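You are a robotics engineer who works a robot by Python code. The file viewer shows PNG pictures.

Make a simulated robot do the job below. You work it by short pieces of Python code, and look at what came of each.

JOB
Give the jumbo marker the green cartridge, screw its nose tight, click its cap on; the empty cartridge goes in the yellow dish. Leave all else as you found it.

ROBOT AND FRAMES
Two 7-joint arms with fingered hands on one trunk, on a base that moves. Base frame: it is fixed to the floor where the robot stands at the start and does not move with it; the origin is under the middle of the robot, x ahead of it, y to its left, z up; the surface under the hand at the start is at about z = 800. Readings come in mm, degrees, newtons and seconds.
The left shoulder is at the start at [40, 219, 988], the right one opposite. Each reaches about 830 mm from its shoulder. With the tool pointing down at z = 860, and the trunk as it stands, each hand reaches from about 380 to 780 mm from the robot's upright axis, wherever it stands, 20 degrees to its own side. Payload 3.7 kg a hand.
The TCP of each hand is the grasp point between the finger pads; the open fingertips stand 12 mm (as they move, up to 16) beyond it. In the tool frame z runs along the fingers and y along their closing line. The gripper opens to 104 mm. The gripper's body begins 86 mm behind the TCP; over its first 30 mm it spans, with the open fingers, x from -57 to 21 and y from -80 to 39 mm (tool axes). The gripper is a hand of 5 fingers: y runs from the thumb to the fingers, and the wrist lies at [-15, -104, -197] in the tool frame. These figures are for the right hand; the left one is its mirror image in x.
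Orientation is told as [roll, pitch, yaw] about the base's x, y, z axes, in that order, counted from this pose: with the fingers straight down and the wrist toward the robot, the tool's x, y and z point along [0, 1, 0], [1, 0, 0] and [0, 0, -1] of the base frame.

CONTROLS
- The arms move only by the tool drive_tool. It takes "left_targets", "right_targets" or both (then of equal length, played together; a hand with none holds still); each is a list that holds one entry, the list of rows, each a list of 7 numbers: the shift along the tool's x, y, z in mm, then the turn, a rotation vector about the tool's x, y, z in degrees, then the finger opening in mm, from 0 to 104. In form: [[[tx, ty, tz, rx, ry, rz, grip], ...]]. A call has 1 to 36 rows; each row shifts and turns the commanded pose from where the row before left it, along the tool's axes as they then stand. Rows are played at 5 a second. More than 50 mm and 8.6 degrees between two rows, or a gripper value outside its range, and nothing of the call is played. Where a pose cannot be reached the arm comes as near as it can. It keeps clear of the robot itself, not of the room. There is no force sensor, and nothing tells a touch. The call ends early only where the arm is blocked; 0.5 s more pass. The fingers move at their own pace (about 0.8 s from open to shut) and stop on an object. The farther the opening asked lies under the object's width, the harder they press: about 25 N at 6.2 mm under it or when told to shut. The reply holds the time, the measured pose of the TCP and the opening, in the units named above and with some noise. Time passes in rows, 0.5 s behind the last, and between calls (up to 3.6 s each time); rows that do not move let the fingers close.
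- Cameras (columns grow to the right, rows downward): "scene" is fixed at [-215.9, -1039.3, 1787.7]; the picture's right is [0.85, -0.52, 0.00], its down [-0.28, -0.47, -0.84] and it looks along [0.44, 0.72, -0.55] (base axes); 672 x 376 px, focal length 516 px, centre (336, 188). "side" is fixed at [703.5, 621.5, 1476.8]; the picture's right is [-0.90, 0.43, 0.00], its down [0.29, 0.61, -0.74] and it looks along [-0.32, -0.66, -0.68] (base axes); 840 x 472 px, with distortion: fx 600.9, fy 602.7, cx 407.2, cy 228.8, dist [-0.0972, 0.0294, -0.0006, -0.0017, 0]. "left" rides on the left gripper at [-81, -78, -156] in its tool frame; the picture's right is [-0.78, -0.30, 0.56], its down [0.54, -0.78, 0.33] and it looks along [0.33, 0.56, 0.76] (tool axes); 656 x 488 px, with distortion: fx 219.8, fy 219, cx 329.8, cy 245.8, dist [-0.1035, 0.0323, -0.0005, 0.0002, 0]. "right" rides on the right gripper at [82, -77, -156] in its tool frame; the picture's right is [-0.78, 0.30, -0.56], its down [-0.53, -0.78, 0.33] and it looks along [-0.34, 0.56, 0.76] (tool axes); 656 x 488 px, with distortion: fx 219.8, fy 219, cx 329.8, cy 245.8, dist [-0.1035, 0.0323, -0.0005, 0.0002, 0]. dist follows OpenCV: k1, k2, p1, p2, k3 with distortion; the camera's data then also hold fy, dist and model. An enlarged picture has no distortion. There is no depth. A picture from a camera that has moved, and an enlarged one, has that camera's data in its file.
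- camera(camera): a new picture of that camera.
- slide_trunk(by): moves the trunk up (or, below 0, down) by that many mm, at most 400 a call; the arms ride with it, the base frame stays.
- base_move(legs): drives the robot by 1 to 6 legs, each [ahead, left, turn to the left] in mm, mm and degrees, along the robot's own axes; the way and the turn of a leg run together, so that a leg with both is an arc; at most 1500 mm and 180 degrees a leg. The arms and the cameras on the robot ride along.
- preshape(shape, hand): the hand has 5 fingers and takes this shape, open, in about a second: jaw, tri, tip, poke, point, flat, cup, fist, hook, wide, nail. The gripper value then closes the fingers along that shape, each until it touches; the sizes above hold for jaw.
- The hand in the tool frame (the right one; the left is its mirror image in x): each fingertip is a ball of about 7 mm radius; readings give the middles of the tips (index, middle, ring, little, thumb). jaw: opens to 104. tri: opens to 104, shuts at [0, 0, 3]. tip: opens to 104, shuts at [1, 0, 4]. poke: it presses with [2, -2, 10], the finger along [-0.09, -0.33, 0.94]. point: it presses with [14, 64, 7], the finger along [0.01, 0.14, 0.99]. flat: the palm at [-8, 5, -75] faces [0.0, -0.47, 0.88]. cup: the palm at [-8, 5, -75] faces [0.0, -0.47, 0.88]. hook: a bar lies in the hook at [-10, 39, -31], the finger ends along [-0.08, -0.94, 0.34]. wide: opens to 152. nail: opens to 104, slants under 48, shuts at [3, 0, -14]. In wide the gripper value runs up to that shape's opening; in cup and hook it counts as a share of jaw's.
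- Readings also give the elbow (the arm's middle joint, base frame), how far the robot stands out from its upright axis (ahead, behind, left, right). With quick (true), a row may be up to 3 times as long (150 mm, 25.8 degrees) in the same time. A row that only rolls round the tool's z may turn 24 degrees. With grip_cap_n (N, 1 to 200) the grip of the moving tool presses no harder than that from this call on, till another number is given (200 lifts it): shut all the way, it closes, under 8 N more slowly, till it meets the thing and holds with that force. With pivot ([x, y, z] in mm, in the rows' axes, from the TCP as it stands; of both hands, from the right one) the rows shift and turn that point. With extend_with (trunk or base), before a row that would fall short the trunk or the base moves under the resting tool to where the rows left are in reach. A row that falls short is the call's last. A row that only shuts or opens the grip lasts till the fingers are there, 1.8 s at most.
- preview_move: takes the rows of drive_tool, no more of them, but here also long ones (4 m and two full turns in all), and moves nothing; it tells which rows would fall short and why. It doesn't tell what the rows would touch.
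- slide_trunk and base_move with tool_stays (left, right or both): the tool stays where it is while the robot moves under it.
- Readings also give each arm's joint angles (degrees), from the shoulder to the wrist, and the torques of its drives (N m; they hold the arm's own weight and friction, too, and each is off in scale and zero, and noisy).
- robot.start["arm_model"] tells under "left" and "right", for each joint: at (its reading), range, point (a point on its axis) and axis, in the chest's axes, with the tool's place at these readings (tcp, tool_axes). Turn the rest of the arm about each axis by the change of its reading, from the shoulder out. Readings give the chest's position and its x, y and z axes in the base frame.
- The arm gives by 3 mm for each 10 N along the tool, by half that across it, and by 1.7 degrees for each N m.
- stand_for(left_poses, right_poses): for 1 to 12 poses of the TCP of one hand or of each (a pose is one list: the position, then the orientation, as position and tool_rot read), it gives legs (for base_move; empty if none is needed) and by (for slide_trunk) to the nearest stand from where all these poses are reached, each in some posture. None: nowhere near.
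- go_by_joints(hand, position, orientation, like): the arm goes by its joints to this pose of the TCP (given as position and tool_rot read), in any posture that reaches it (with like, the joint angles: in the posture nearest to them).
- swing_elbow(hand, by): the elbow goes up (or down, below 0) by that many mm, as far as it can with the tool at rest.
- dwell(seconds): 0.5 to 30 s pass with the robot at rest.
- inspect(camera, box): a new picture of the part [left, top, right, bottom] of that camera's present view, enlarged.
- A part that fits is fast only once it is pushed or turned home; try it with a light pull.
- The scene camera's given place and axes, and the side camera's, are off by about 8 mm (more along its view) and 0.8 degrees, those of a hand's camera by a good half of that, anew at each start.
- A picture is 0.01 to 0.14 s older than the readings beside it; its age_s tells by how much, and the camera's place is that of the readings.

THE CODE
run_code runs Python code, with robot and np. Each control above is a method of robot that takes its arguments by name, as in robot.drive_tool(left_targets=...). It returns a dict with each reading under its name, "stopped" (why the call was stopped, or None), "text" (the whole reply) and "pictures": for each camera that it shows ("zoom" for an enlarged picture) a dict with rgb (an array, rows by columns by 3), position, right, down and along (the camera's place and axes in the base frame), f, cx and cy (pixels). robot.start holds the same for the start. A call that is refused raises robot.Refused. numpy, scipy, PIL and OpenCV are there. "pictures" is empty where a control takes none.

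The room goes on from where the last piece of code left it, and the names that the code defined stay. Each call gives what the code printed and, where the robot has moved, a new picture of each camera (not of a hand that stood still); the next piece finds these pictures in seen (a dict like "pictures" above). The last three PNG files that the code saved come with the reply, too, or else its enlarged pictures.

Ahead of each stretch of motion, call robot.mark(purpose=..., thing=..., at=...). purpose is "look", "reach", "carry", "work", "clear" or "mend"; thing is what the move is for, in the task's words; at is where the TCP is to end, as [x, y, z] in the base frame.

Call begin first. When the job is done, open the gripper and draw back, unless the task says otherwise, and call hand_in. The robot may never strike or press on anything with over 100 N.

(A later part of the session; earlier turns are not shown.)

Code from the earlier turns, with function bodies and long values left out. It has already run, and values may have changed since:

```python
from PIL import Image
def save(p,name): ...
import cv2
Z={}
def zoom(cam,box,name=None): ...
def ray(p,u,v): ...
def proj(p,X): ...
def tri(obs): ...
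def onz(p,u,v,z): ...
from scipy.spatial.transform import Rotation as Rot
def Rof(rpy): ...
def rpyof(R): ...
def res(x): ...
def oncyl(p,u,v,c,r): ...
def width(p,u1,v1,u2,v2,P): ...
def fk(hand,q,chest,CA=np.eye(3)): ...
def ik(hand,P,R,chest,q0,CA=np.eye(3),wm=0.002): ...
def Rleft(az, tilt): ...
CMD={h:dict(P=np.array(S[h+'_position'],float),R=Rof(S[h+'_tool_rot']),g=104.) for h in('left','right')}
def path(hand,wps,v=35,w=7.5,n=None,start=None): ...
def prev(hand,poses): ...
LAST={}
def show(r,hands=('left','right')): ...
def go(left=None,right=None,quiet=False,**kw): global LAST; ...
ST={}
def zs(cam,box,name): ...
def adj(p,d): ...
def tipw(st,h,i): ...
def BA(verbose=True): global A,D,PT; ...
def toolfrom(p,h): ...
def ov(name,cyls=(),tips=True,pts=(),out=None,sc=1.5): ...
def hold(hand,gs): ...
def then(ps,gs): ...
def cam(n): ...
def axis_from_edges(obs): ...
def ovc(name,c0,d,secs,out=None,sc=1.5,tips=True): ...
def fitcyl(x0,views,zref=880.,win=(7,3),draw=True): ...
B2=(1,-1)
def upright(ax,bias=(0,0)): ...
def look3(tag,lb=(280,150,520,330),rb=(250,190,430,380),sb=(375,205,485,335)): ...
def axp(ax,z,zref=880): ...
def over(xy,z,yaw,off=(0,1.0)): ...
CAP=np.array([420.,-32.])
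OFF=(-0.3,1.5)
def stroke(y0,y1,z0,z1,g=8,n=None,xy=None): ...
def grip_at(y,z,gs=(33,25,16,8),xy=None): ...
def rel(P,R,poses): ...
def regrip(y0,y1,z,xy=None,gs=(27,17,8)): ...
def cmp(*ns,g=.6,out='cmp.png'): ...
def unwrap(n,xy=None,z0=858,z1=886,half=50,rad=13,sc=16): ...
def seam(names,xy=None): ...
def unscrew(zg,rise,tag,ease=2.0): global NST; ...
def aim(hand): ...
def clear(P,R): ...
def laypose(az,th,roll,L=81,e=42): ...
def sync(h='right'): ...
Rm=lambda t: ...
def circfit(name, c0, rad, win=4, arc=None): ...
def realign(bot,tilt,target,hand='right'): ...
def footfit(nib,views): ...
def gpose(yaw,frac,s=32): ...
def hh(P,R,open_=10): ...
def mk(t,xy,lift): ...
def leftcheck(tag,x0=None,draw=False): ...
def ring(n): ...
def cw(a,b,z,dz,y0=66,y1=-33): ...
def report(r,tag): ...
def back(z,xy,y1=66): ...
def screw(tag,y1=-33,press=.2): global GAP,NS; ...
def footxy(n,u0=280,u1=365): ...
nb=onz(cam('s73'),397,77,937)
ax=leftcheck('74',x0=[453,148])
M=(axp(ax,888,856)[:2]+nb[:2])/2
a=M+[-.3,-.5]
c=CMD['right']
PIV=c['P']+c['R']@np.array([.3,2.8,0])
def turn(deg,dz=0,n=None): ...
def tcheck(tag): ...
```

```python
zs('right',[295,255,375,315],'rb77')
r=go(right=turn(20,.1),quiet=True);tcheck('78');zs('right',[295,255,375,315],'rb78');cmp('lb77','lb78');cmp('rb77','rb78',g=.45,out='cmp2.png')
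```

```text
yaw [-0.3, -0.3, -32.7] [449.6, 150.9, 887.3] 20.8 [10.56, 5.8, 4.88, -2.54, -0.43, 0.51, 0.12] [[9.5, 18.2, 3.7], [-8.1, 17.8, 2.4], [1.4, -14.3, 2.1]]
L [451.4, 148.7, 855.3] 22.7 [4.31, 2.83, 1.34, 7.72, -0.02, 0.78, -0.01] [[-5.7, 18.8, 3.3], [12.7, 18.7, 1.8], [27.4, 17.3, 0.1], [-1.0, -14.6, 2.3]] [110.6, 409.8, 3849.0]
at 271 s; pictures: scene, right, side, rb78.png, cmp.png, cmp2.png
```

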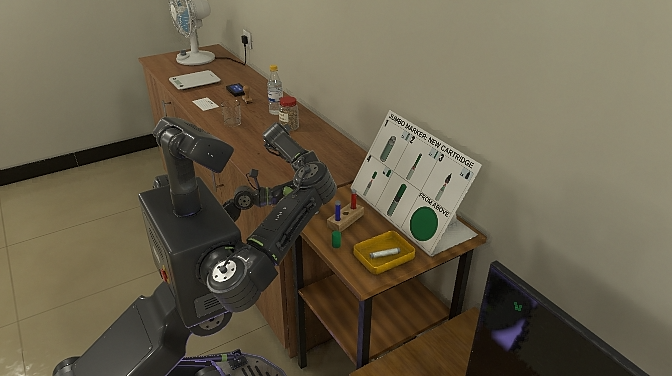

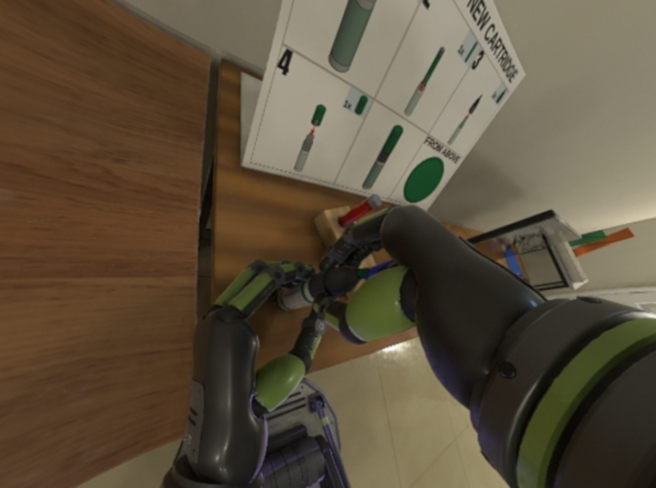

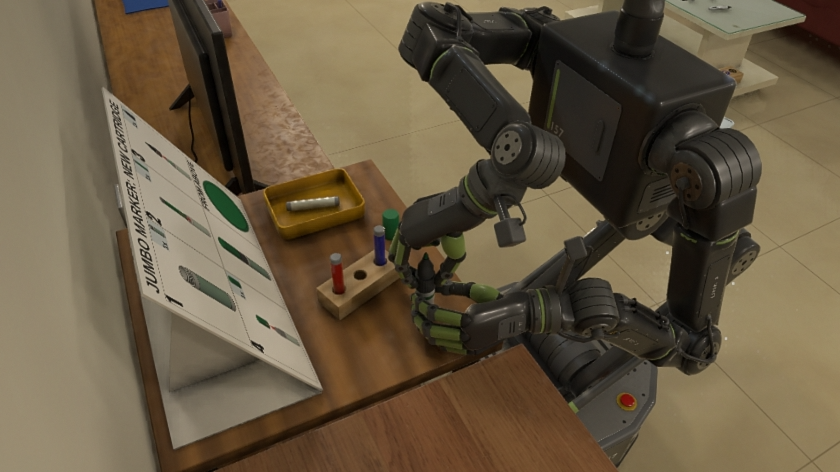

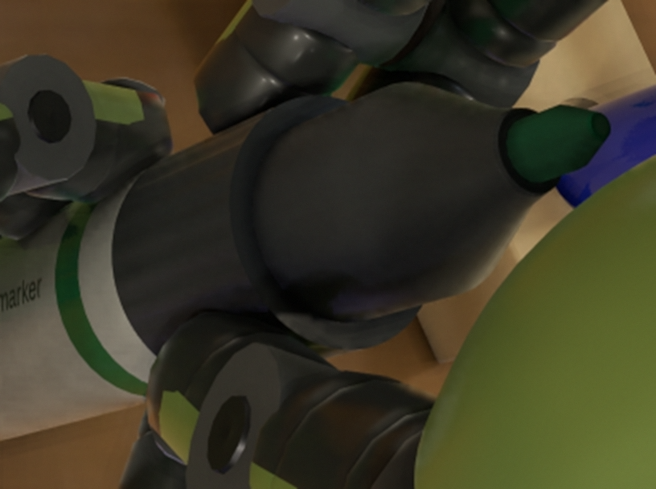

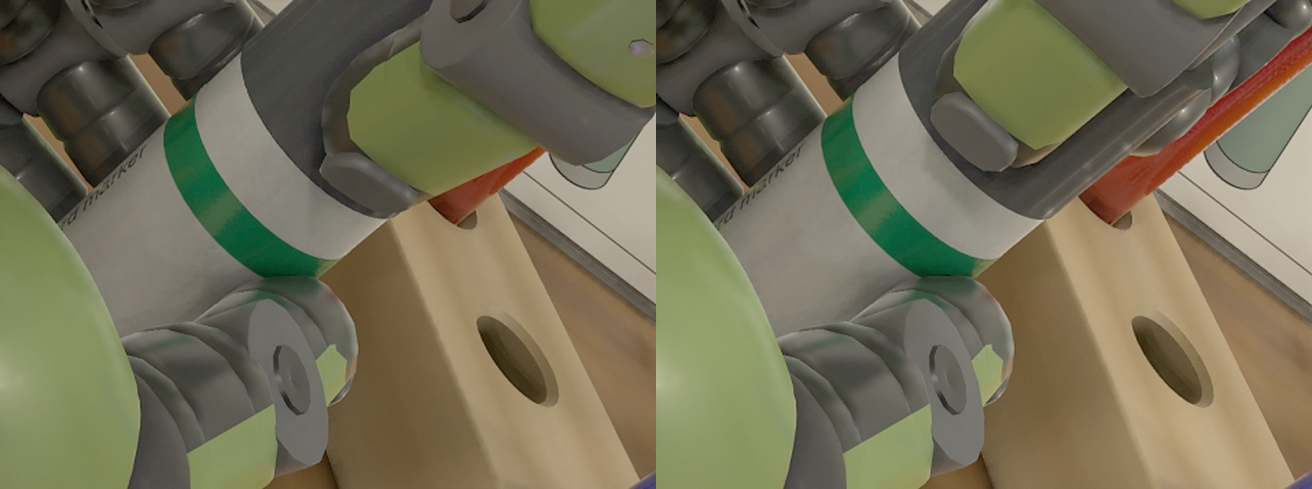

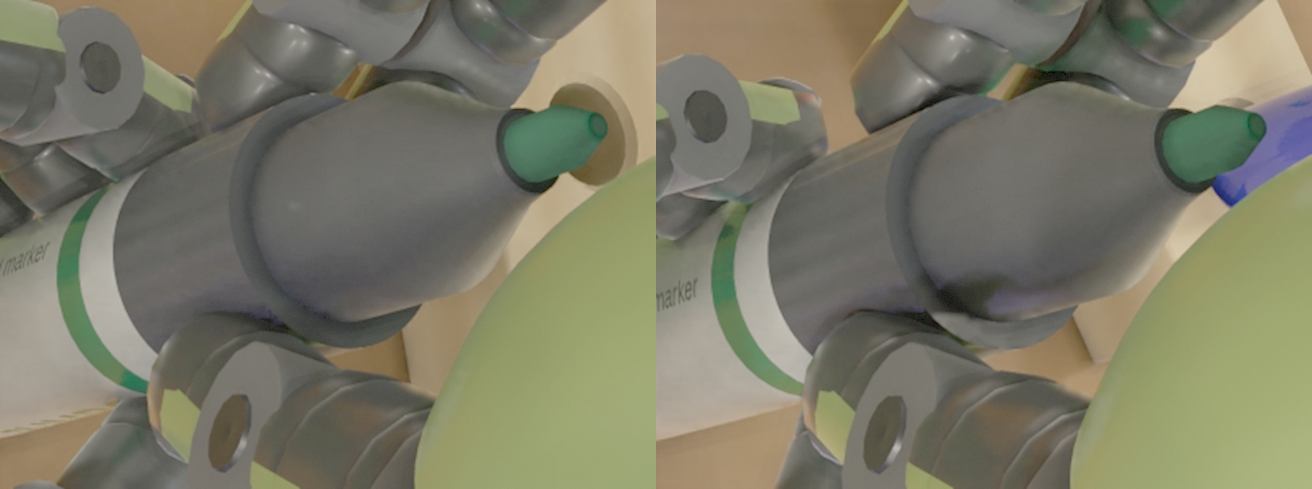

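```python
a=np.array([452.9,148.2])
robot.mark(purpose='work',thing='nose of the jumbo marker',at=[452,147,890.5])
r=go(right=back(890.8,a,50),quiet=True);tcheck('79');zs('right',[295,255,375,315],'rb79')
c=CMD['right'];T=np.array(r['right_fingertips']);cy=((T[0,1]+T[1,1])/2+T[4,1])/2+.3;PIV=c['P']+c['R']@np.array([0,cy,0]);PIV[2]=0;print(cy,PIV)
r=go(right=turn(20,.1),quiet=True);tcheck('80');zs('right',[295,255,375,315],'rb80');cmp('lb79','lb80');cmp('rb79','rb80',g=.45,out='cmp2.png')
```

```text
yaw [-0.3, 0.1, 49.8] [451.6, 146.8, 888.8] 23.3 [12.3, 1.9, 7.07, -1.02, -0.29, -0.63, 0.13] [[10.0, 19.7, 2.4], [-8.5, 16.9, 3.7], [-0.6, -14.8, 2.4]]
L [451.3, 149.0, 855.3] 22.5 [3.58, 2.94, 0.58, 7.82, 0.14, 0.73, -0.07] [[-5.7, 18.8, 3.3], [10.1, 19.6, 3.2], [27.4, 17.3, 0.1], [-1.0, -14.6, 2.3]] [108.4, 410.0, 3755.0]
2.049999999999998 [453.02371985 148.81416073   0.        ]
yaw [0.0, 0.1, 29.8] [449.8, 147.3, 889.6] 22.6 [11.83, 2.39, 6.71, -1.66, -0.32, -0.24, 0.12] [[9.4, 19.0, 3.9], [-9.3, 18.1, 3.0], [-0.2, -14.2, 1.1]]
L [451.2, 148.8, 855.3] 22.5 [3.99, 3.5, 1.04, 7.96, 0.14, 0.78, -0.09] [[-5.7, 18.8, 3.3], [10.1, 19.6, 3.2], [27.4, 17.3, 0.1], [-1.0, -14.6, 2.3]] [108.4, 410.0, 3784.0]
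at 277 s; pictures: scene, right, side, rb80.png, cmp.png, cmp2.png
```

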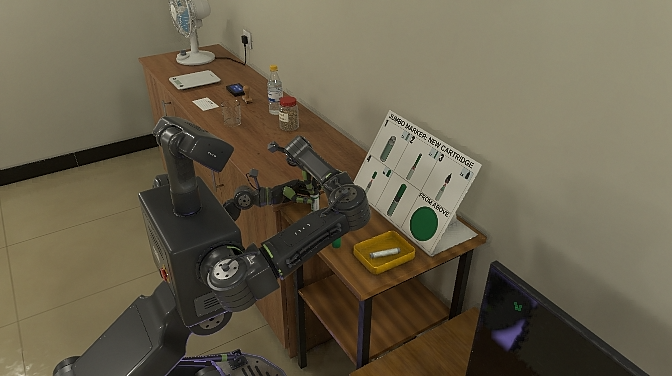

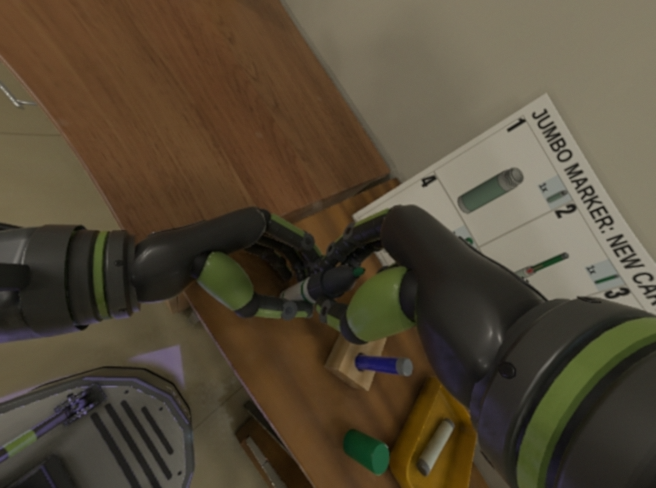

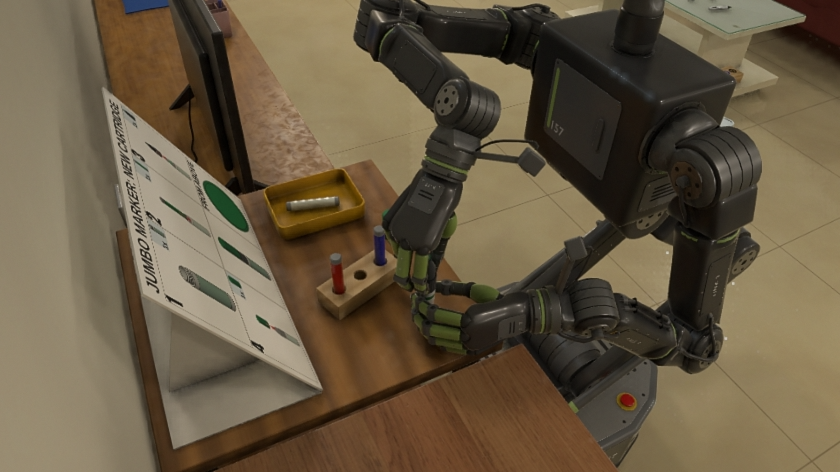

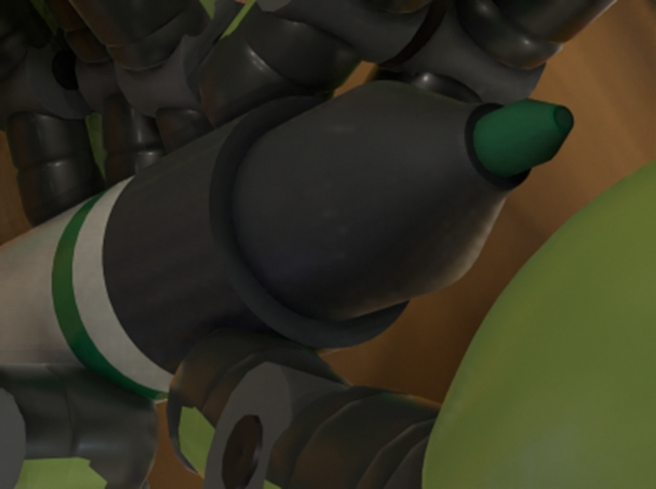

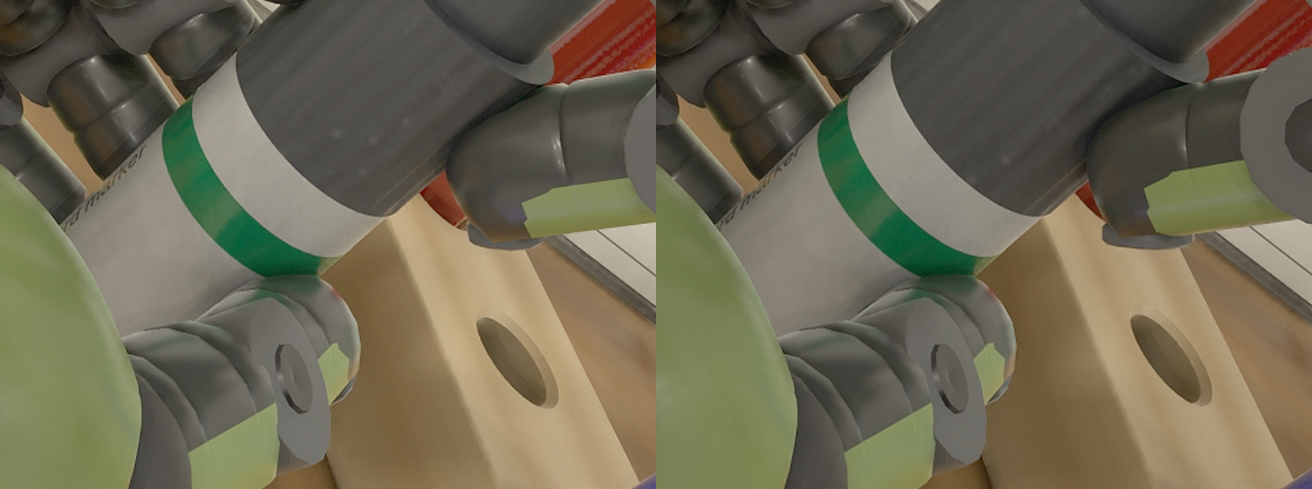

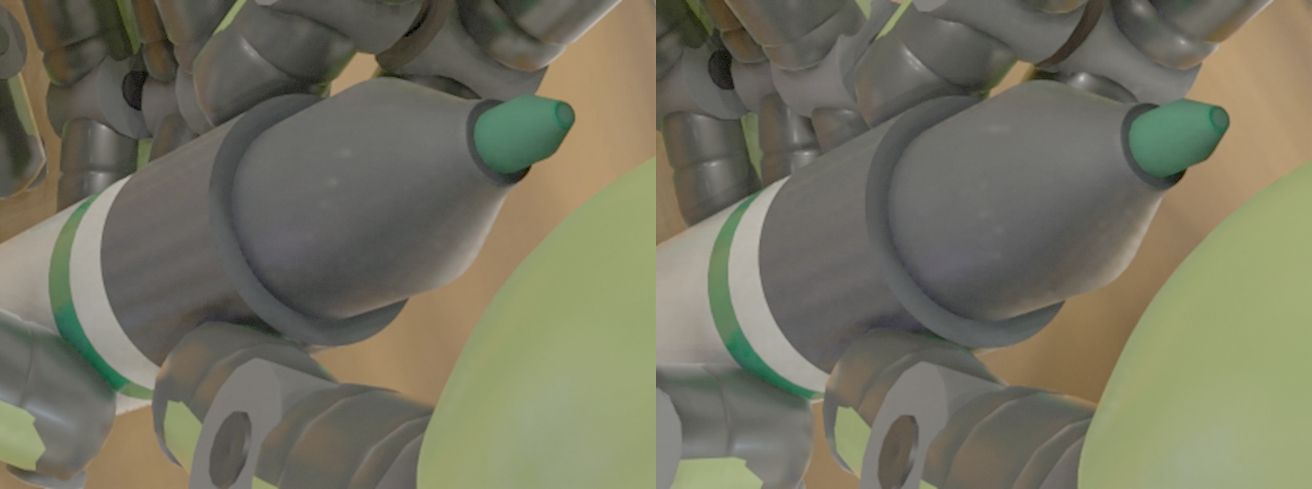

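```python
print(CMD)
print(LAST['text'])
zs('left',[320,200,440,300],'l90'); zs('right',[260,230,400,345],'r90'); zs('side',[385,235,475,335],'s90')
```

```text
{'left': {'P': array([450.93594087, 149.44096507, 855.61612486]), 'R': array([[ 0.01989799,  0.86222728,  0.50613061],
       [ 0.16341562,  0.49661826, -0.85244686],
       [-0.98635663,  0.09967163, -0.1310197 ]]), 'g': 10}, 'right': {'P': array([451.24836777, 147.78916073, 890.7       ]), 'R': array([[-0.5      ,  0.8660254,  0.       ],
       [ 0.8660254,  0.5      ,  0.       ],
       [ 0.       ,  0.       , -1.       ]]), 'g': 8}}
time: 276.8
left_position: [451.2, 148.8, 855.3]
left_tool_rot: [-82.4, -5.6, 29.9]
left_width: 22.5
left_shape: jaw
left_fingertips: [[-5.7, 18.8, 3.3], [10.1, 19.6, 3.2], [27.4, 17.3, 0.1], [42.6, 16.9, -13.0], [-1.0, -14.6, 2.3]]
left_joint angles: [-6.0, 13.5, 5.1, 137.1, 38.4, -45.2, 65.9]
left_joint torques: [3.99, 3.5, 1.04, 7.96, 0.14, 0.78, -0.09]
left_elbow: [30.5, 295.7, 680.4]
right_position: [449.8, 147.3, 889.6]
right_tool_rot: [0.0, 0.1, 29.8]
right_width: 22.6
right_shape: tri
right_fingertips: [[9.4, 19.0, 3.9], [-9.3, 18.1, 3.0], [-25.8, -4.0, -66.4], [-36.6, -4.4, -70.9], [-0.2, -14.2, 1.1]]
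right_joint angles: [105.7, 2.2, -88.8, 91.5, -107.1, 73.5, -115.8]
right_joint torques: [11.83, 2.39, 6.71, -1.66, -0.32, -0.24, 0.12]
right_elbow: [347.4, -211.8, 1077.7]
right joints allow a turn about the tool's z of: [70.0, -40.0]
trunk travel left (down, up): [-225.0, 246.0]
robot x, y, heading: [1.8, 3.1, 0.2]
stands out: [508.0, 428.0, 354.0, 277.0]
chest position: [2.3, 0.7, 989.0]
chest axes: [[1.0, 0.0, -0.0006], [0.0, 1.0, -0.0012], [0.0006, 0.0012, 1.0]]
at 277 s; pictures: l90.png, r90.png, s90.png
```

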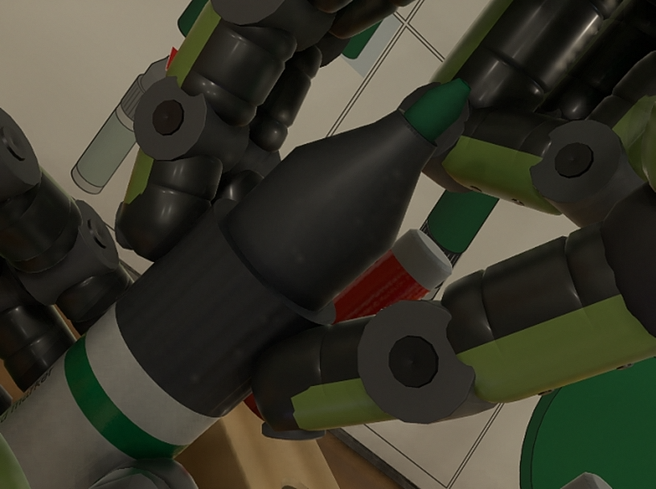

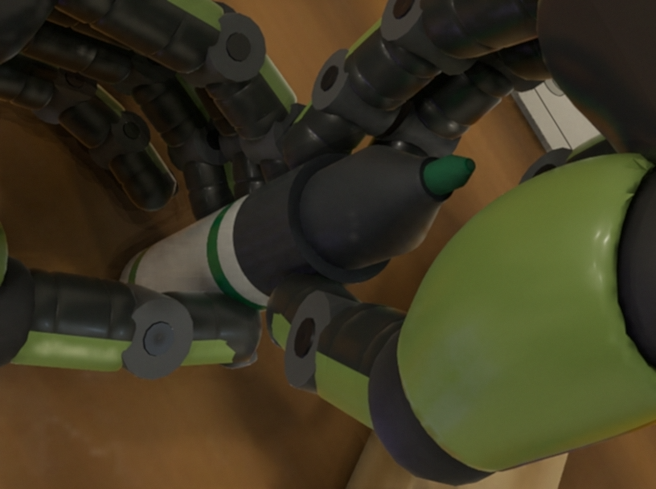

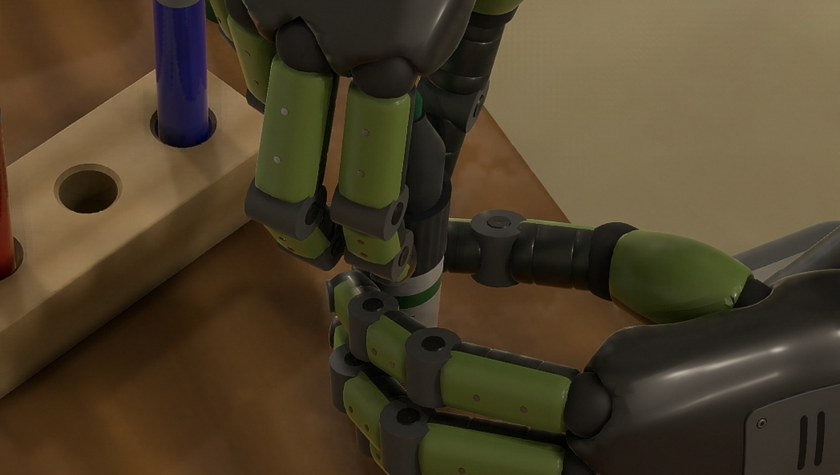

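```python
robot.mark(purpose='work',thing='marker nose',at=[452,147,890.6])
zs('left',[315,255,385,325],'lb90'); zs('right',[300,250,370,320],'rb90')
go(right=turn(20,.1),quiet=True);tcheck('91'); zs('right',[300,250,370,320],'rb91')
cmp('lb90','lb91',out='c1.png');cmp('rb90','rb91',out='c2.png');cmp('l90','l91',out='c3.png')
```

```text
yaw [-0.1, -0.1, 10.3] [450.6, 147.9, 888.7] 21.0 [11.91, 4.23, 6.15, -2.69, -0.71, 0.02, 0.3] [[9.4, 19.0, 3.9], [-7.6, 18.8, 2.6], [-0.9, -13.0, 1.7]]
L [451.4, 149.3, 854.5] 22.6 [4.27, 2.5, 0.5, 8.59, 0.29, 0.83, -0.09] [[-6.4, 20.3, 3.0], [10.1, 19.6, 3.2], [27.4, 17.3, 0.1], [-1.0, -14.6, 2.3]] [109.5, 407.4, 3820.0]
at 278 s; pictures: scene, right, side, c1.png, c2.png, c3.png
```

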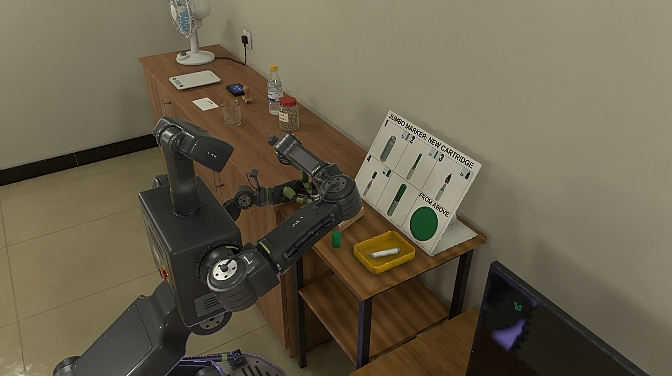

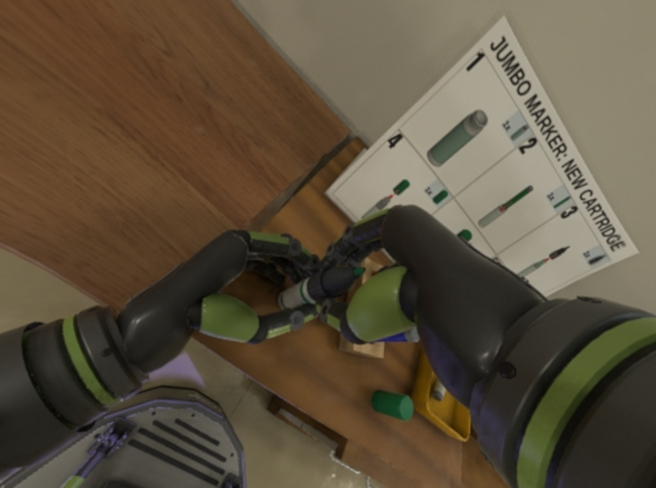

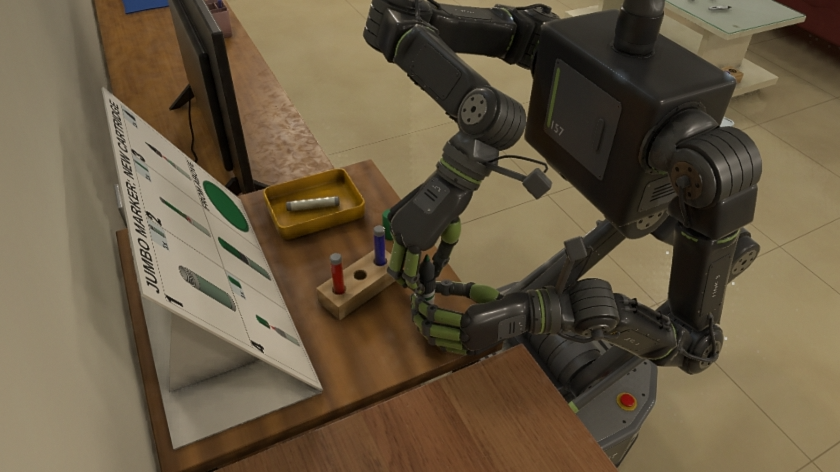

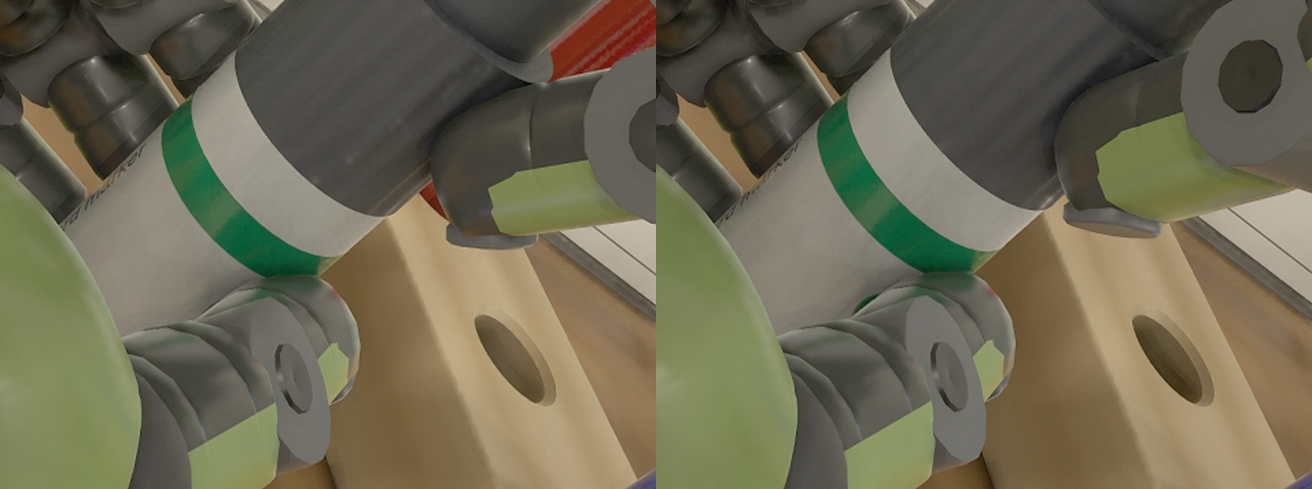

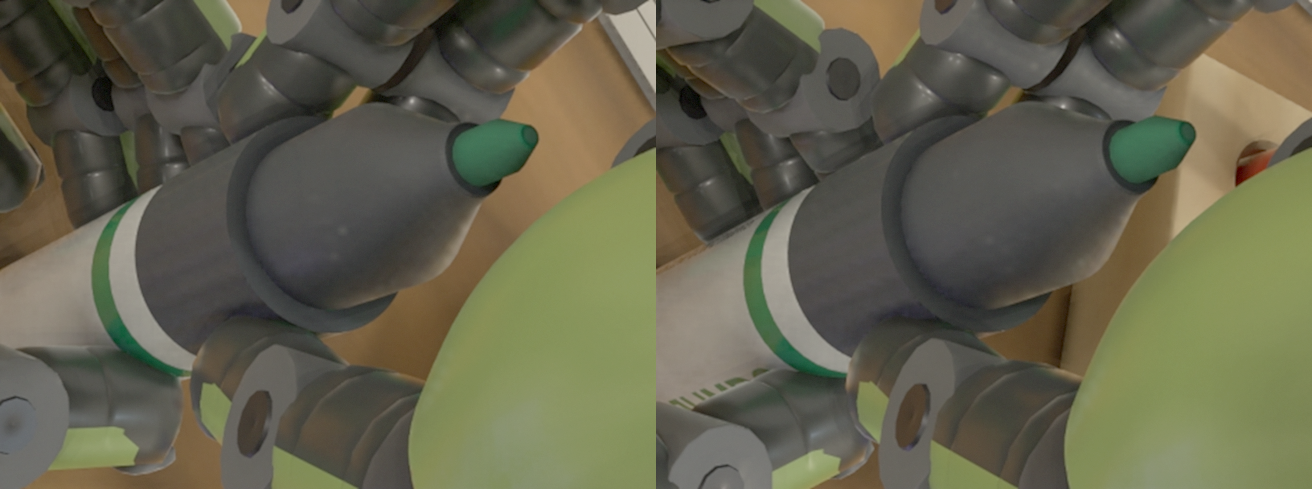

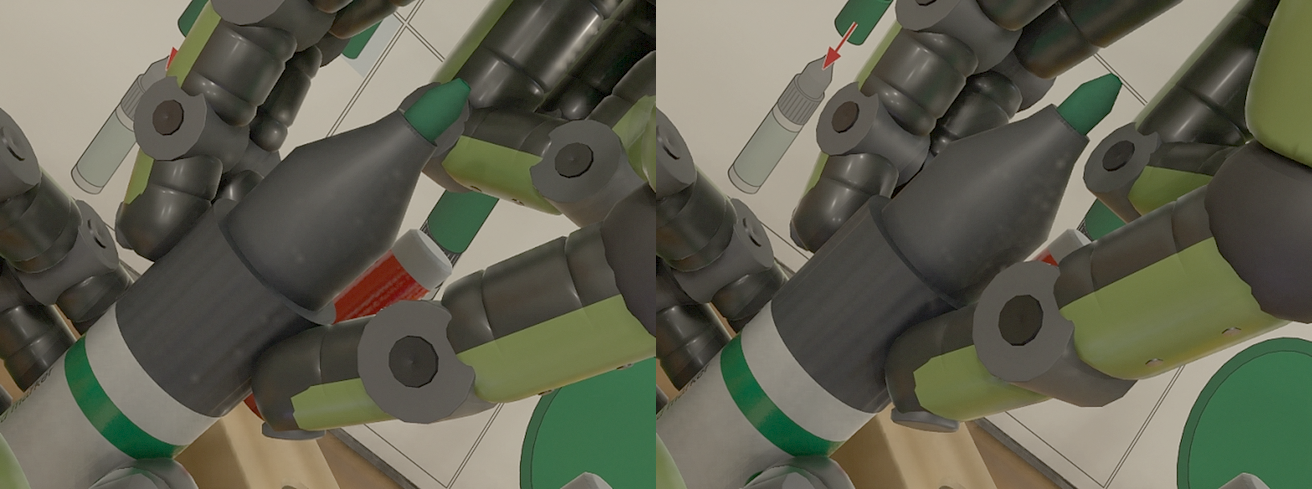

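```python
for k,v in ST.items():
    if k[0]=='r' and k[1:].isdigit(): print(k,v['time'],v['right_tool_rot'][2],v['right_width'],v['right_joint torques'][4:],v['left_joint torques'][4:])
def lab(n,box=(20,110,220,250),s=4):
    a=Z[n]['rgb'][box[1]:box[3],box[0]:box[2]];a=cv2.resize(a,None,fx=s,fy=s,interpolation=cv2.INTER_CUBIC);return (255*(a/255.)**.6).astype(np.uint8)
Image.fromarray(np.hstack([lab('lb90',(40,100,260,340),3),lab('lb91',(40,100,260,340),3)])).save('c1.png')
```

```text
r1 0.0 0.1 103.6 [-0.55, -0.24, 0.12] [-0.54, 0.49, 0.03]
r2 0.0 0.1 103.6 [-0.55, -0.24, 0.12] [-0.54, 0.49, 0.03]
r3 0.0 0.1 103.6 [-0.55, -0.24, 0.12] [-0.54, 0.49, 0.03]
r4 0.0 0.1 103.6 [-0.55, -0.24, 0.12] [-0.54, 0.49, 0.03]
r5 0.0 0.1 103.6 [-0.55, -0.24, 0.12] [-0.54, 0.49, 0.03]
r6 0.0 0.1 103.6 [-0.55, -0.24, 0.12] [-0.54, 0.49, 0.03]
r7 5.5 14.7 52.4 [-0.61, -0.4, 0.15] [0.3, 0.84, 0.0]
r8 8.9 14.7 52.4 [-0.48, -0.35, 0.09] [0.33, 0.63, -0.07]
r10 10.8 14.7 46.3 [-0.49, -0.24, 0.15] [0.28, 0.86, -0.03]
r11 14.2 15.1 20.3 [-0.5, -0.23, 0.12] [0.06, 0.64, -0.02]
r12 18.6 15.1 19.4 [-0.5, -0.1, 0.16] [0.18, 0.5, -0.07]
r13 18.6 15.1 19.4 [-0.5, -0.1, 0.16] [0.18, 0.5, -0.07]
r14 24.3 -32.8 43.9 [-0.44, 0.11, 0.07] [0.15, 0.65, -0.09]
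r15 29.6 66.3 19.4 [-0.47, -0.75, -0.04] [0.31, 0.57, -0.13]
r24 79.6 65.9 20.8 [0.04, -0.85, 0.09] [-0.53, 0.25, -0.13]
r28 101.5 66.0 20.2 [-0.46, -1.14, 0.02] [-0.34, -0.14, -0.19]
r31 114.1 14.8 22.1 [-0.46, -0.4, 0.13] [0.22, 0.71, -0.06]
r32 114.1 14.8 22.1 [-0.46, -0.4, 0.13] [0.22, 0.71, -0.06]
r33 114.1 14.8 22.1 [-0.46, -0.4, 0.13] [0.22, 0.71, -0.06]
r34 119.8 25.0 32.3 [-0.49, -0.39, 0.1] [-0.03, 0.57, -0.07]
r35 124.3 25.0 14.0 [-0.46, -0.39, 0.13] [0.21, 0.7, -0.06]
r36 124.3 25.0 14.0 [-0.46, -0.39, 0.13] [0.21, 0.7, -0.06]
r37 129.0 68.2 13.9 [-0.52, -0.43, 0.12] [0.19, 0.79, -0.08]
r38 129.0 68.2 13.9 [-0.52, -0.43, 0.12] [0.19, 0.79, -0.08]
r40 135.6 -40.1 29.8 [-0.49, 0.1, 0.07] [0.06, 0.59, -0.15]
r41 135.6 -40.1 29.8 [-0.49, 0.1, 0.07] [0.06, 0.59, -0.15]
r42 141.6 9.9 12.1 [-0.48, -0.35, 0.16] [0.21, 0.63, -0.07]
r43 142.9 9.9 12.1 [-0.48, -0.21, 0.1] [0.19, 0.66, -0.06]
r45 147.5 9.9 32.5 [-0.52, -0.18, 0.12] [0.08, 0.61, -0.1]
r46 151.7 20.0 42.1 [-0.46, -0.39, 0.23] [0.17, 0.6, -0.07]
r47 158.0 66.1 20.1 [-0.1, -0.77, 0.19] [0.05, 0.53, -0.07]
r48 159.7 66.1 19.8 [-0.24, -0.65, 0.05] [-0.02, 0.52, -0.09]
r50 164.3 -33.1 20.2 [-0.48, 0.4, 0.12] [0.04, 0.66, -0.1]
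r54 185.9 -33.1 8.6 [-0.42, 0.21, 0.1] [0.3, 0.87, -0.05]
r55 189.6 24.7 39.0 [-0.5, -0.2, 0.22] [0.29, 0.9, -0.02]
r56 191.9 24.8 19.6 [-0.42, -0.11, 0.06] [0.19, 0.87, 0.01]
r57 195.1 33.9 19.8 [-0.45, -0.6, 0.19] [0.19, 0.8, 0.03]
r58 196.4 34.0 19.1 [-0.25, -0.5, -0.02] [0.26, 0.86, -0.04]
r59 198.7 34.0 17.8 [-0.22, -0.41, 0.02] [0.24, 0.88, -0.03]
r60 202.0 66.1 37.2 [-0.11, -0.76, 0.13] [0.21, 0.88, -0.08]
r61 206.5 65.9 20.9 [-0.03, -0.46, 0.03] [0.22, 1.05, 0.0]
r63 216.5 -33.4 19.9 [-0.91, 0.25, 0.28] [0.48, 0.87, -0.03]
r67 237.3 -33.3 19.4 [-0.95, 0.36, 0.24] [0.55, 0.97, -0.03]
r71 260.0 -33.1 22.0 [-0.47, 0.07, 0.15] [0.34, 0.85, -0.04]
r74 262.1 -33.1 21.7 [-0.2, 0.13, 0.09] [0.31, 1.05, -0.02]
r75 266.4 66.1 21.8 [0.02, -0.61, 0.09] [0.06, 0.98, -0.04]
r76 268.7 11.1 21.0 [-0.45, 0.03, -0.03] [0.02, 0.85, -0.03]
r77 270.0 -12.9 20.9 [-0.25, 0.21, 0.14] [-0.02, 0.85, -0.02]
r78 271.1 -32.7 20.8 [-0.43, 0.51, 0.12] [-0.02, 0.78, -0.01]
r79 275.5 49.8 23.3 [-0.29, -0.63, 0.13] [0.14, 0.73, -0.07]
r80 276.8 29.8 22.6 [-0.32, -0.24, 0.12] [0.14, 0.78, -0.09]
r90 276.8 29.8 22.6 [-0.32, -0.24, 0.12] [0.14, 0.78, -0.09]
r91 278.0 10.3 21.0 [-0.71, 0.02, 0.3] [0.29, 0.83, -0.09]
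at 278 s; pictures: c1.png
```

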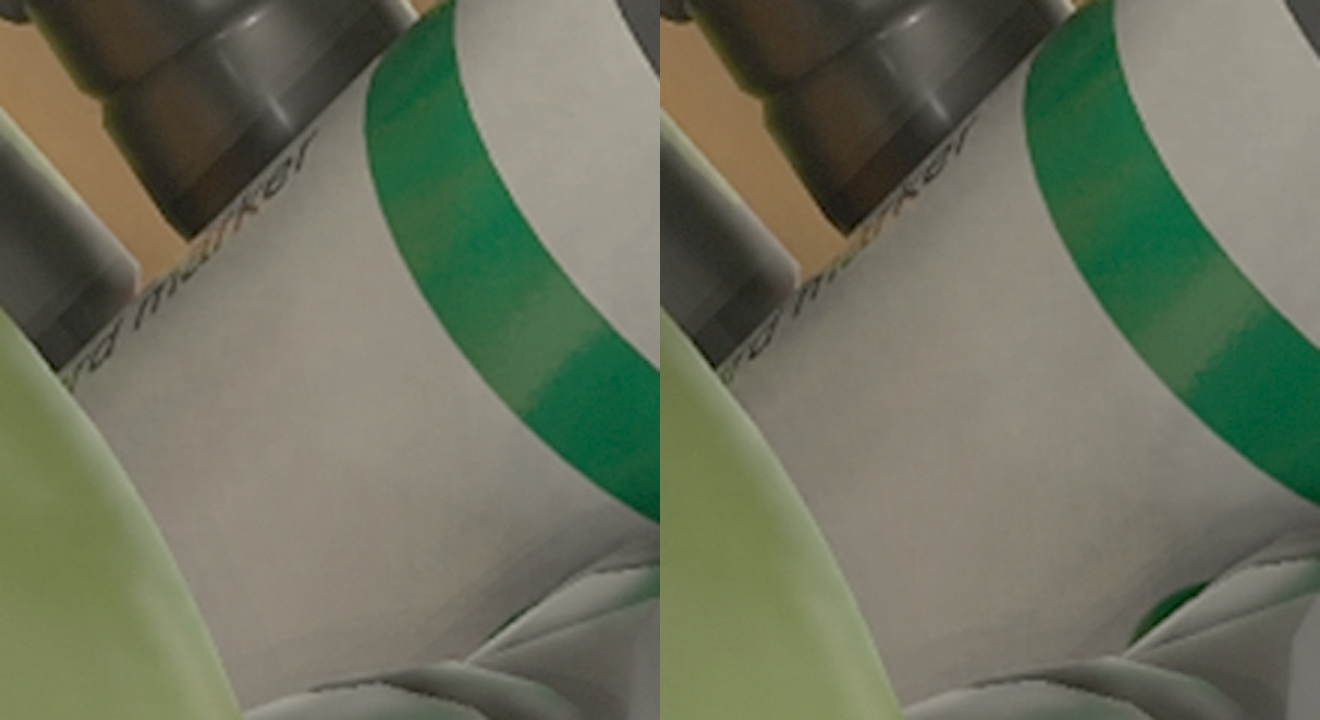

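```python
go(right=turn(15,0),quiet=True);tcheck('92'); zs('right',[300,250,370,320],'rb92')
Image.fromarray(np.hstack([lab(n,(40,100,280,340),2) for n in('lb90','lb91','lb92')])).save('c1.png')
cmp('rb91','rb92',out='c2.png');cmp('l91','l92',out='c3.png')
```

```text
yaw [0.2, -0.1, -4.6] [450.3, 148.5, 889.1] 20.4 [11.47, 4.36, 5.75, -2.7, -0.45, 0.17, 0.47] [[9.4, 19.0, 3.9], [-8.1, 16.9, 3.1], [-1.9, -14.1, 0.5]]
L [451.0, 149.3, 854.7] 23.4 [4.39, 3.37, 0.66, 8.23, 0.21, 0.95, -0.09] [[-6.1, 20.0, 4.0], [12.1, 19.5, 3.3], [26.8, 19.3, 0.3], [-0.8, -14.3, 2.0]] [107.1, 406.6, 3977.0]
at 279 s; pictures: scene, right, side, c1.png, c2.png, c3.png
```

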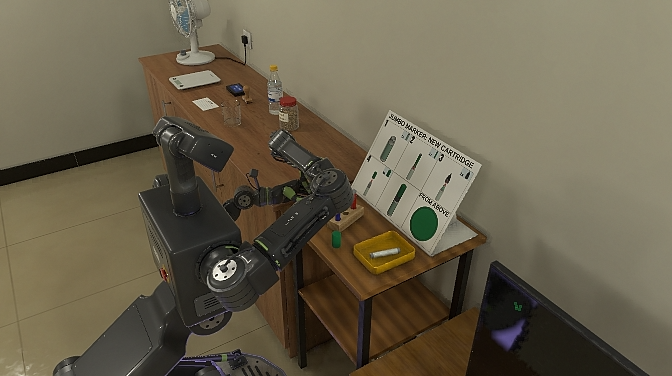

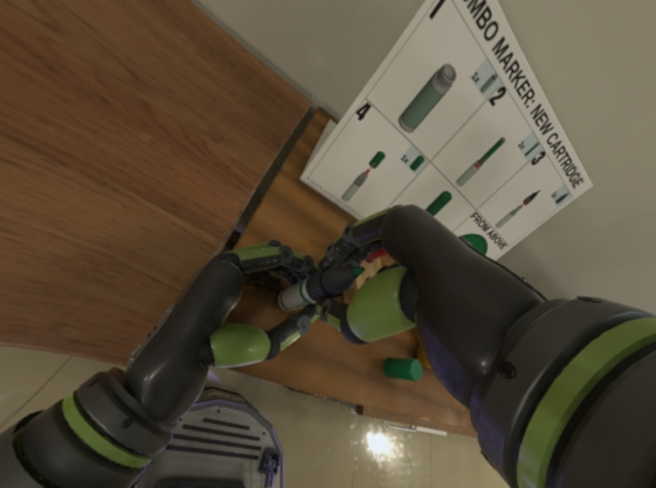

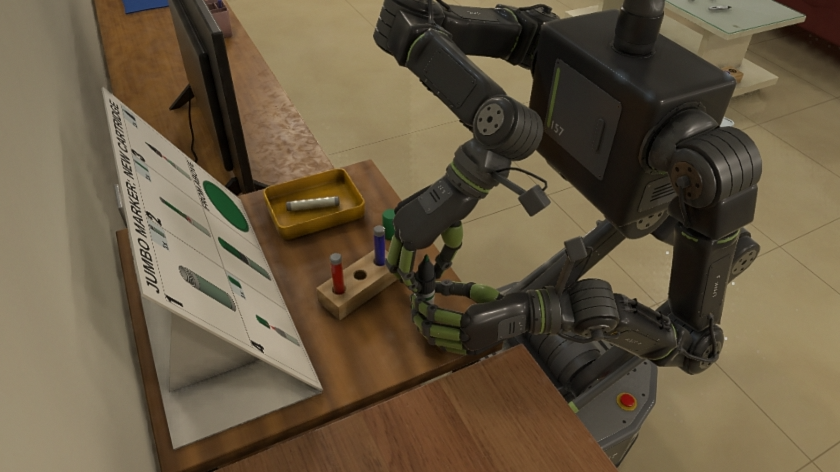

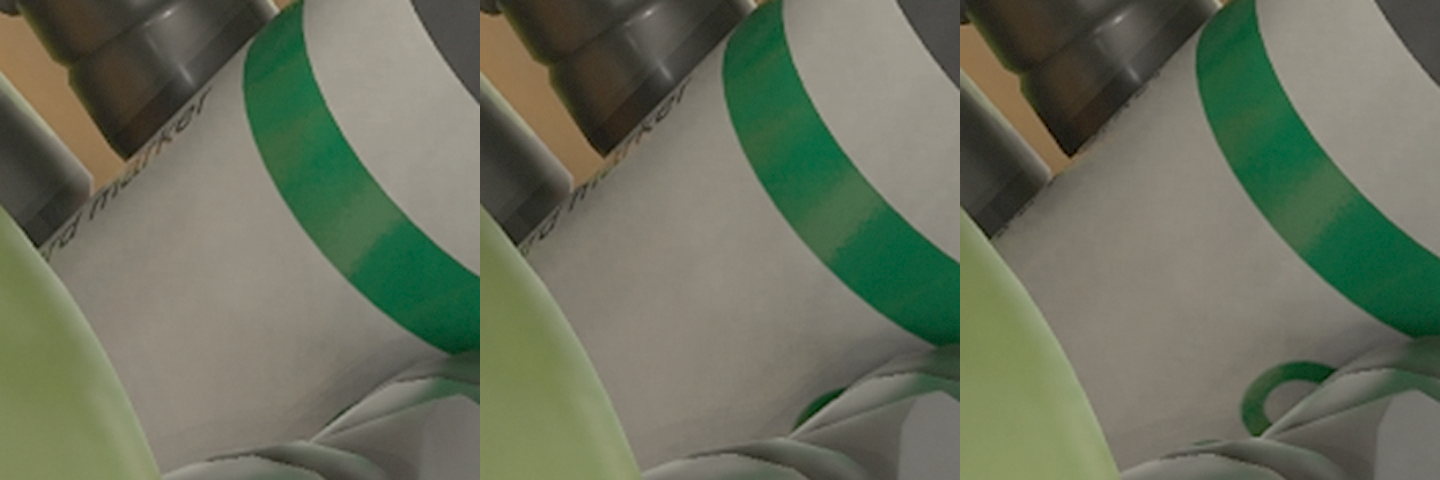

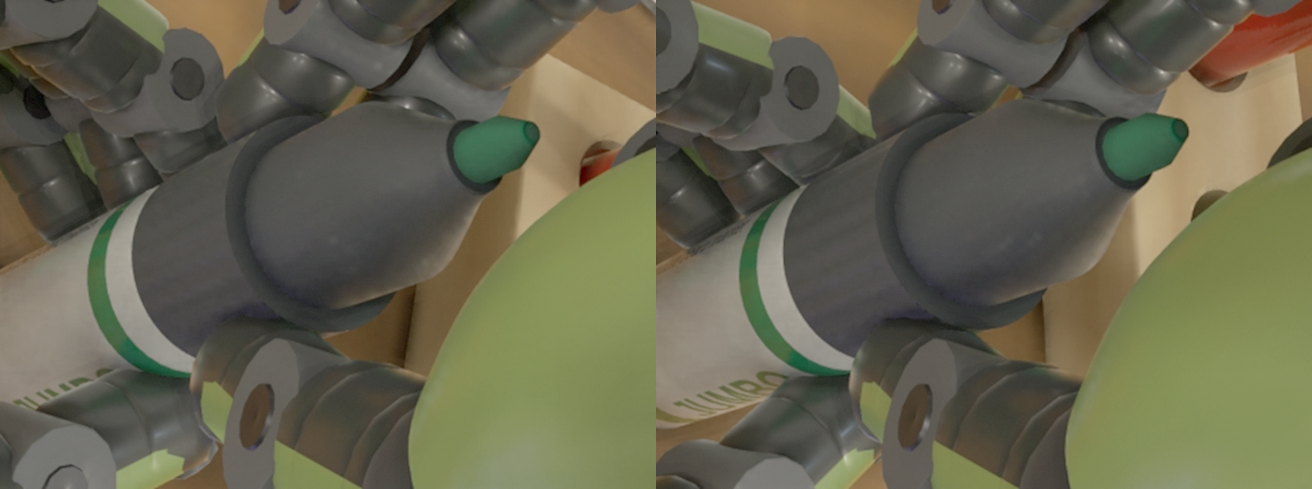

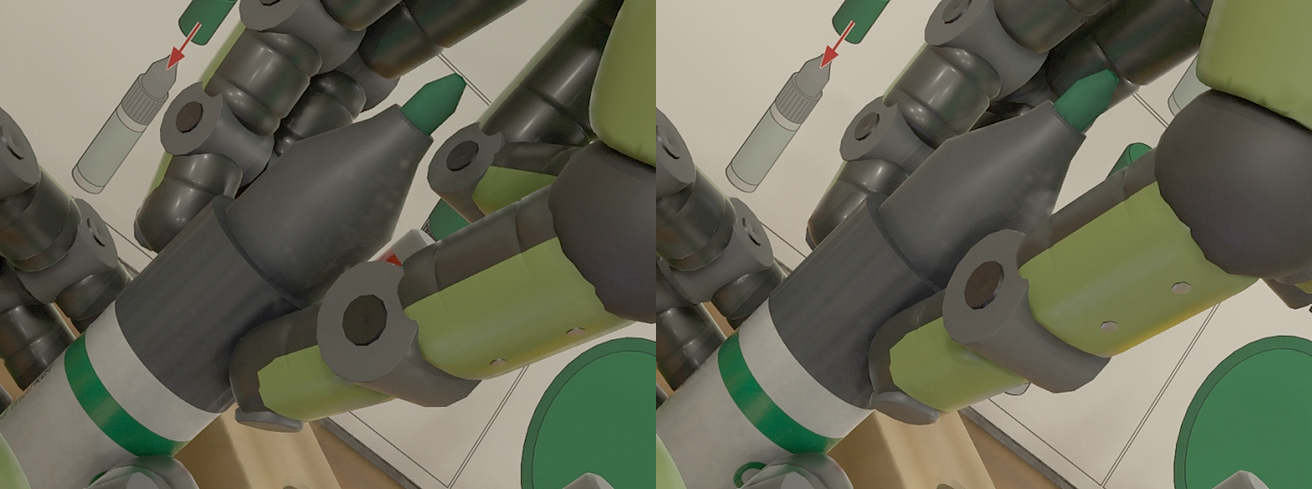

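```python
zs('side',[350,180,430,260],'s93'); zs('scene',[315,215,360,260],'c93'); zs('right',[370,335,440,405],'r93')
print(CAP,B2)
```

```text
[420. -32.] (1, -1)
at 279 s; pictures: s93.png, c93.png, r93.png
```

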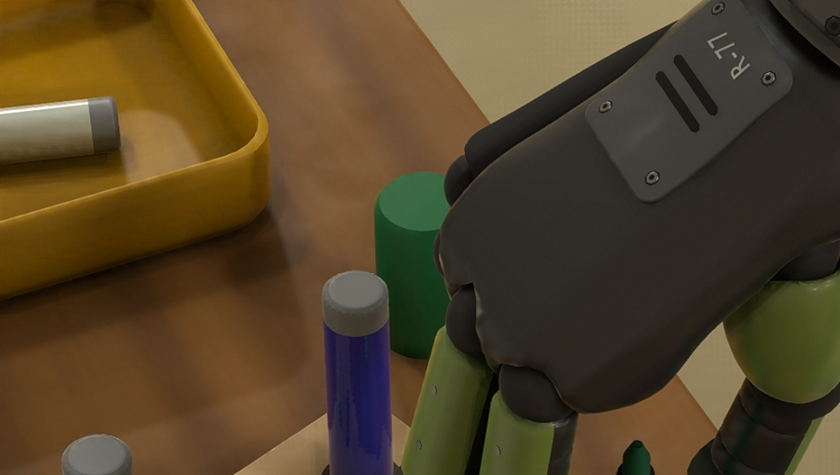

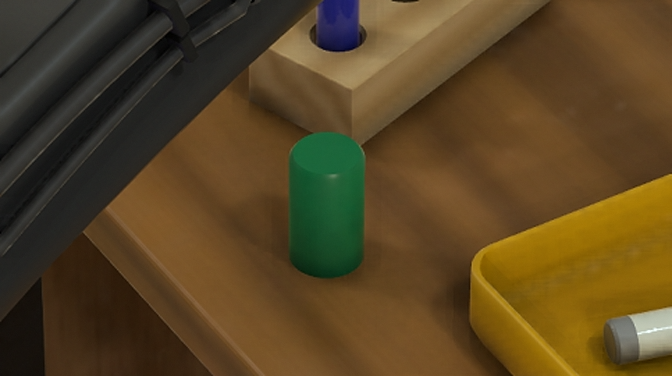

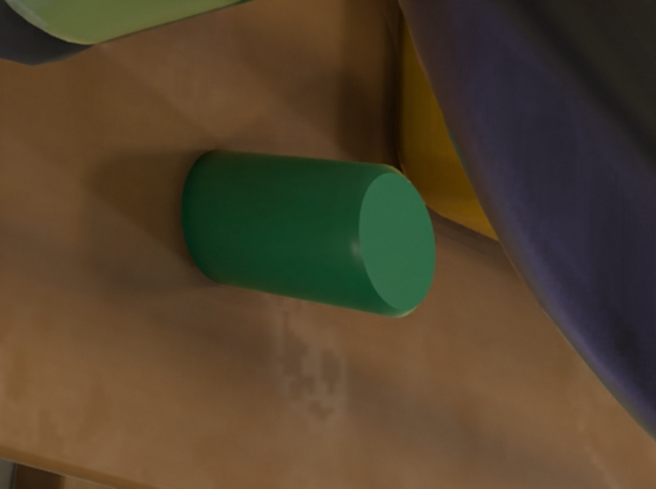

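```python
axc=fitcyl([421.7,-31.5,0,0],{'c93':[(803,842,13.25,B2)],'r93':[(803,842,13.25,B2)],'s93':[(810,842,13.25,B2)]},zref=825,win=(10,5,3))
print(tri([('c93',327,152),('r93',398,241),('s93',420,201)]))
CAPXY=np.array([421.7,-31.5])
c=CMD['right']
mid=np.r_[PIV[:2],c['P'][2]]
ps=[(c['P'],c['R'],40)]
w=path('right',[(mid+[0,0,25],c['R'],46),(mid+[-2,-6,68],Rof([0,0,0]),46),(np.r_[432,40,962],Rof([0,0,10]),48),(np.r_[420.5,-28,925],Rof([0,0,15]),50),over(CAPXY,866,15,OFF)+(50,)],start=dict(P=c['P'],R=c['R'],g=42))
for p in w: print(p[0].round(1),rpyof(p[1]).round(1),round(p[2]))
print(prev('right',ps+w))
```

```text
axis [420.85 -34.48] tilt deg [0.02 0.75] {('c93', 13.25, 1): (-0.02, 20), ('c93', 13.25, -1): (0.02, 20), ('r93', 13.25, 1): (0.26, 20), ('r93', 13.25, -1): (0.18, 20), ('s93', 13.25, 1): (0.18, 3), ('s93', 13.25, -1): (0.01, 14)}
(array([414.5, -25.5, 855.6]), [7.9, 2.9, 6.7])
[451.9 149.  898.5] [ 0.  0. -5.] 44
[453.  148.8 916.5] [ 0.  0. -5.] 46
[452.  145.7 950.3] [ 0.  0. -2.] 46
[449.6 136.7 959.6] [0.  0.  1.5] 46
[444.6 110.9 960.9] [0.  0.  4.5] 47
[438.4  76.1 961.7] [0.  0.  7.3] 47
[432.6  43.3 962. ] [0.  0.  9.7] 48
[427.3  13.1 956.5] [ 0.   0.  12.1] 49
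[422.4 -16.2 940.8] [ 0.   0.  14.3] 50
[420.5 -28.5 921.6] [ 0.  0. 15.] 50
[420.2 -30.8 896. ] [ 0.  0. 15.] 50
[420.2 -31.5 875.6] [ 0.  0. 15.] 50
[420.2 -31.6 866. ] [ 0.  0. 15.] 50
every row is in reach
right fingertips at the last pose, as now bent (base frame): [[436.0, -18.0, 861.0], [438.0, -35.0, 862.0], [423.0, -58.0, 931.0], [424.0, -69.0, 935.0], [407.0, -37.0, 864.0]]
at 279 s; pictures: scene, side
```

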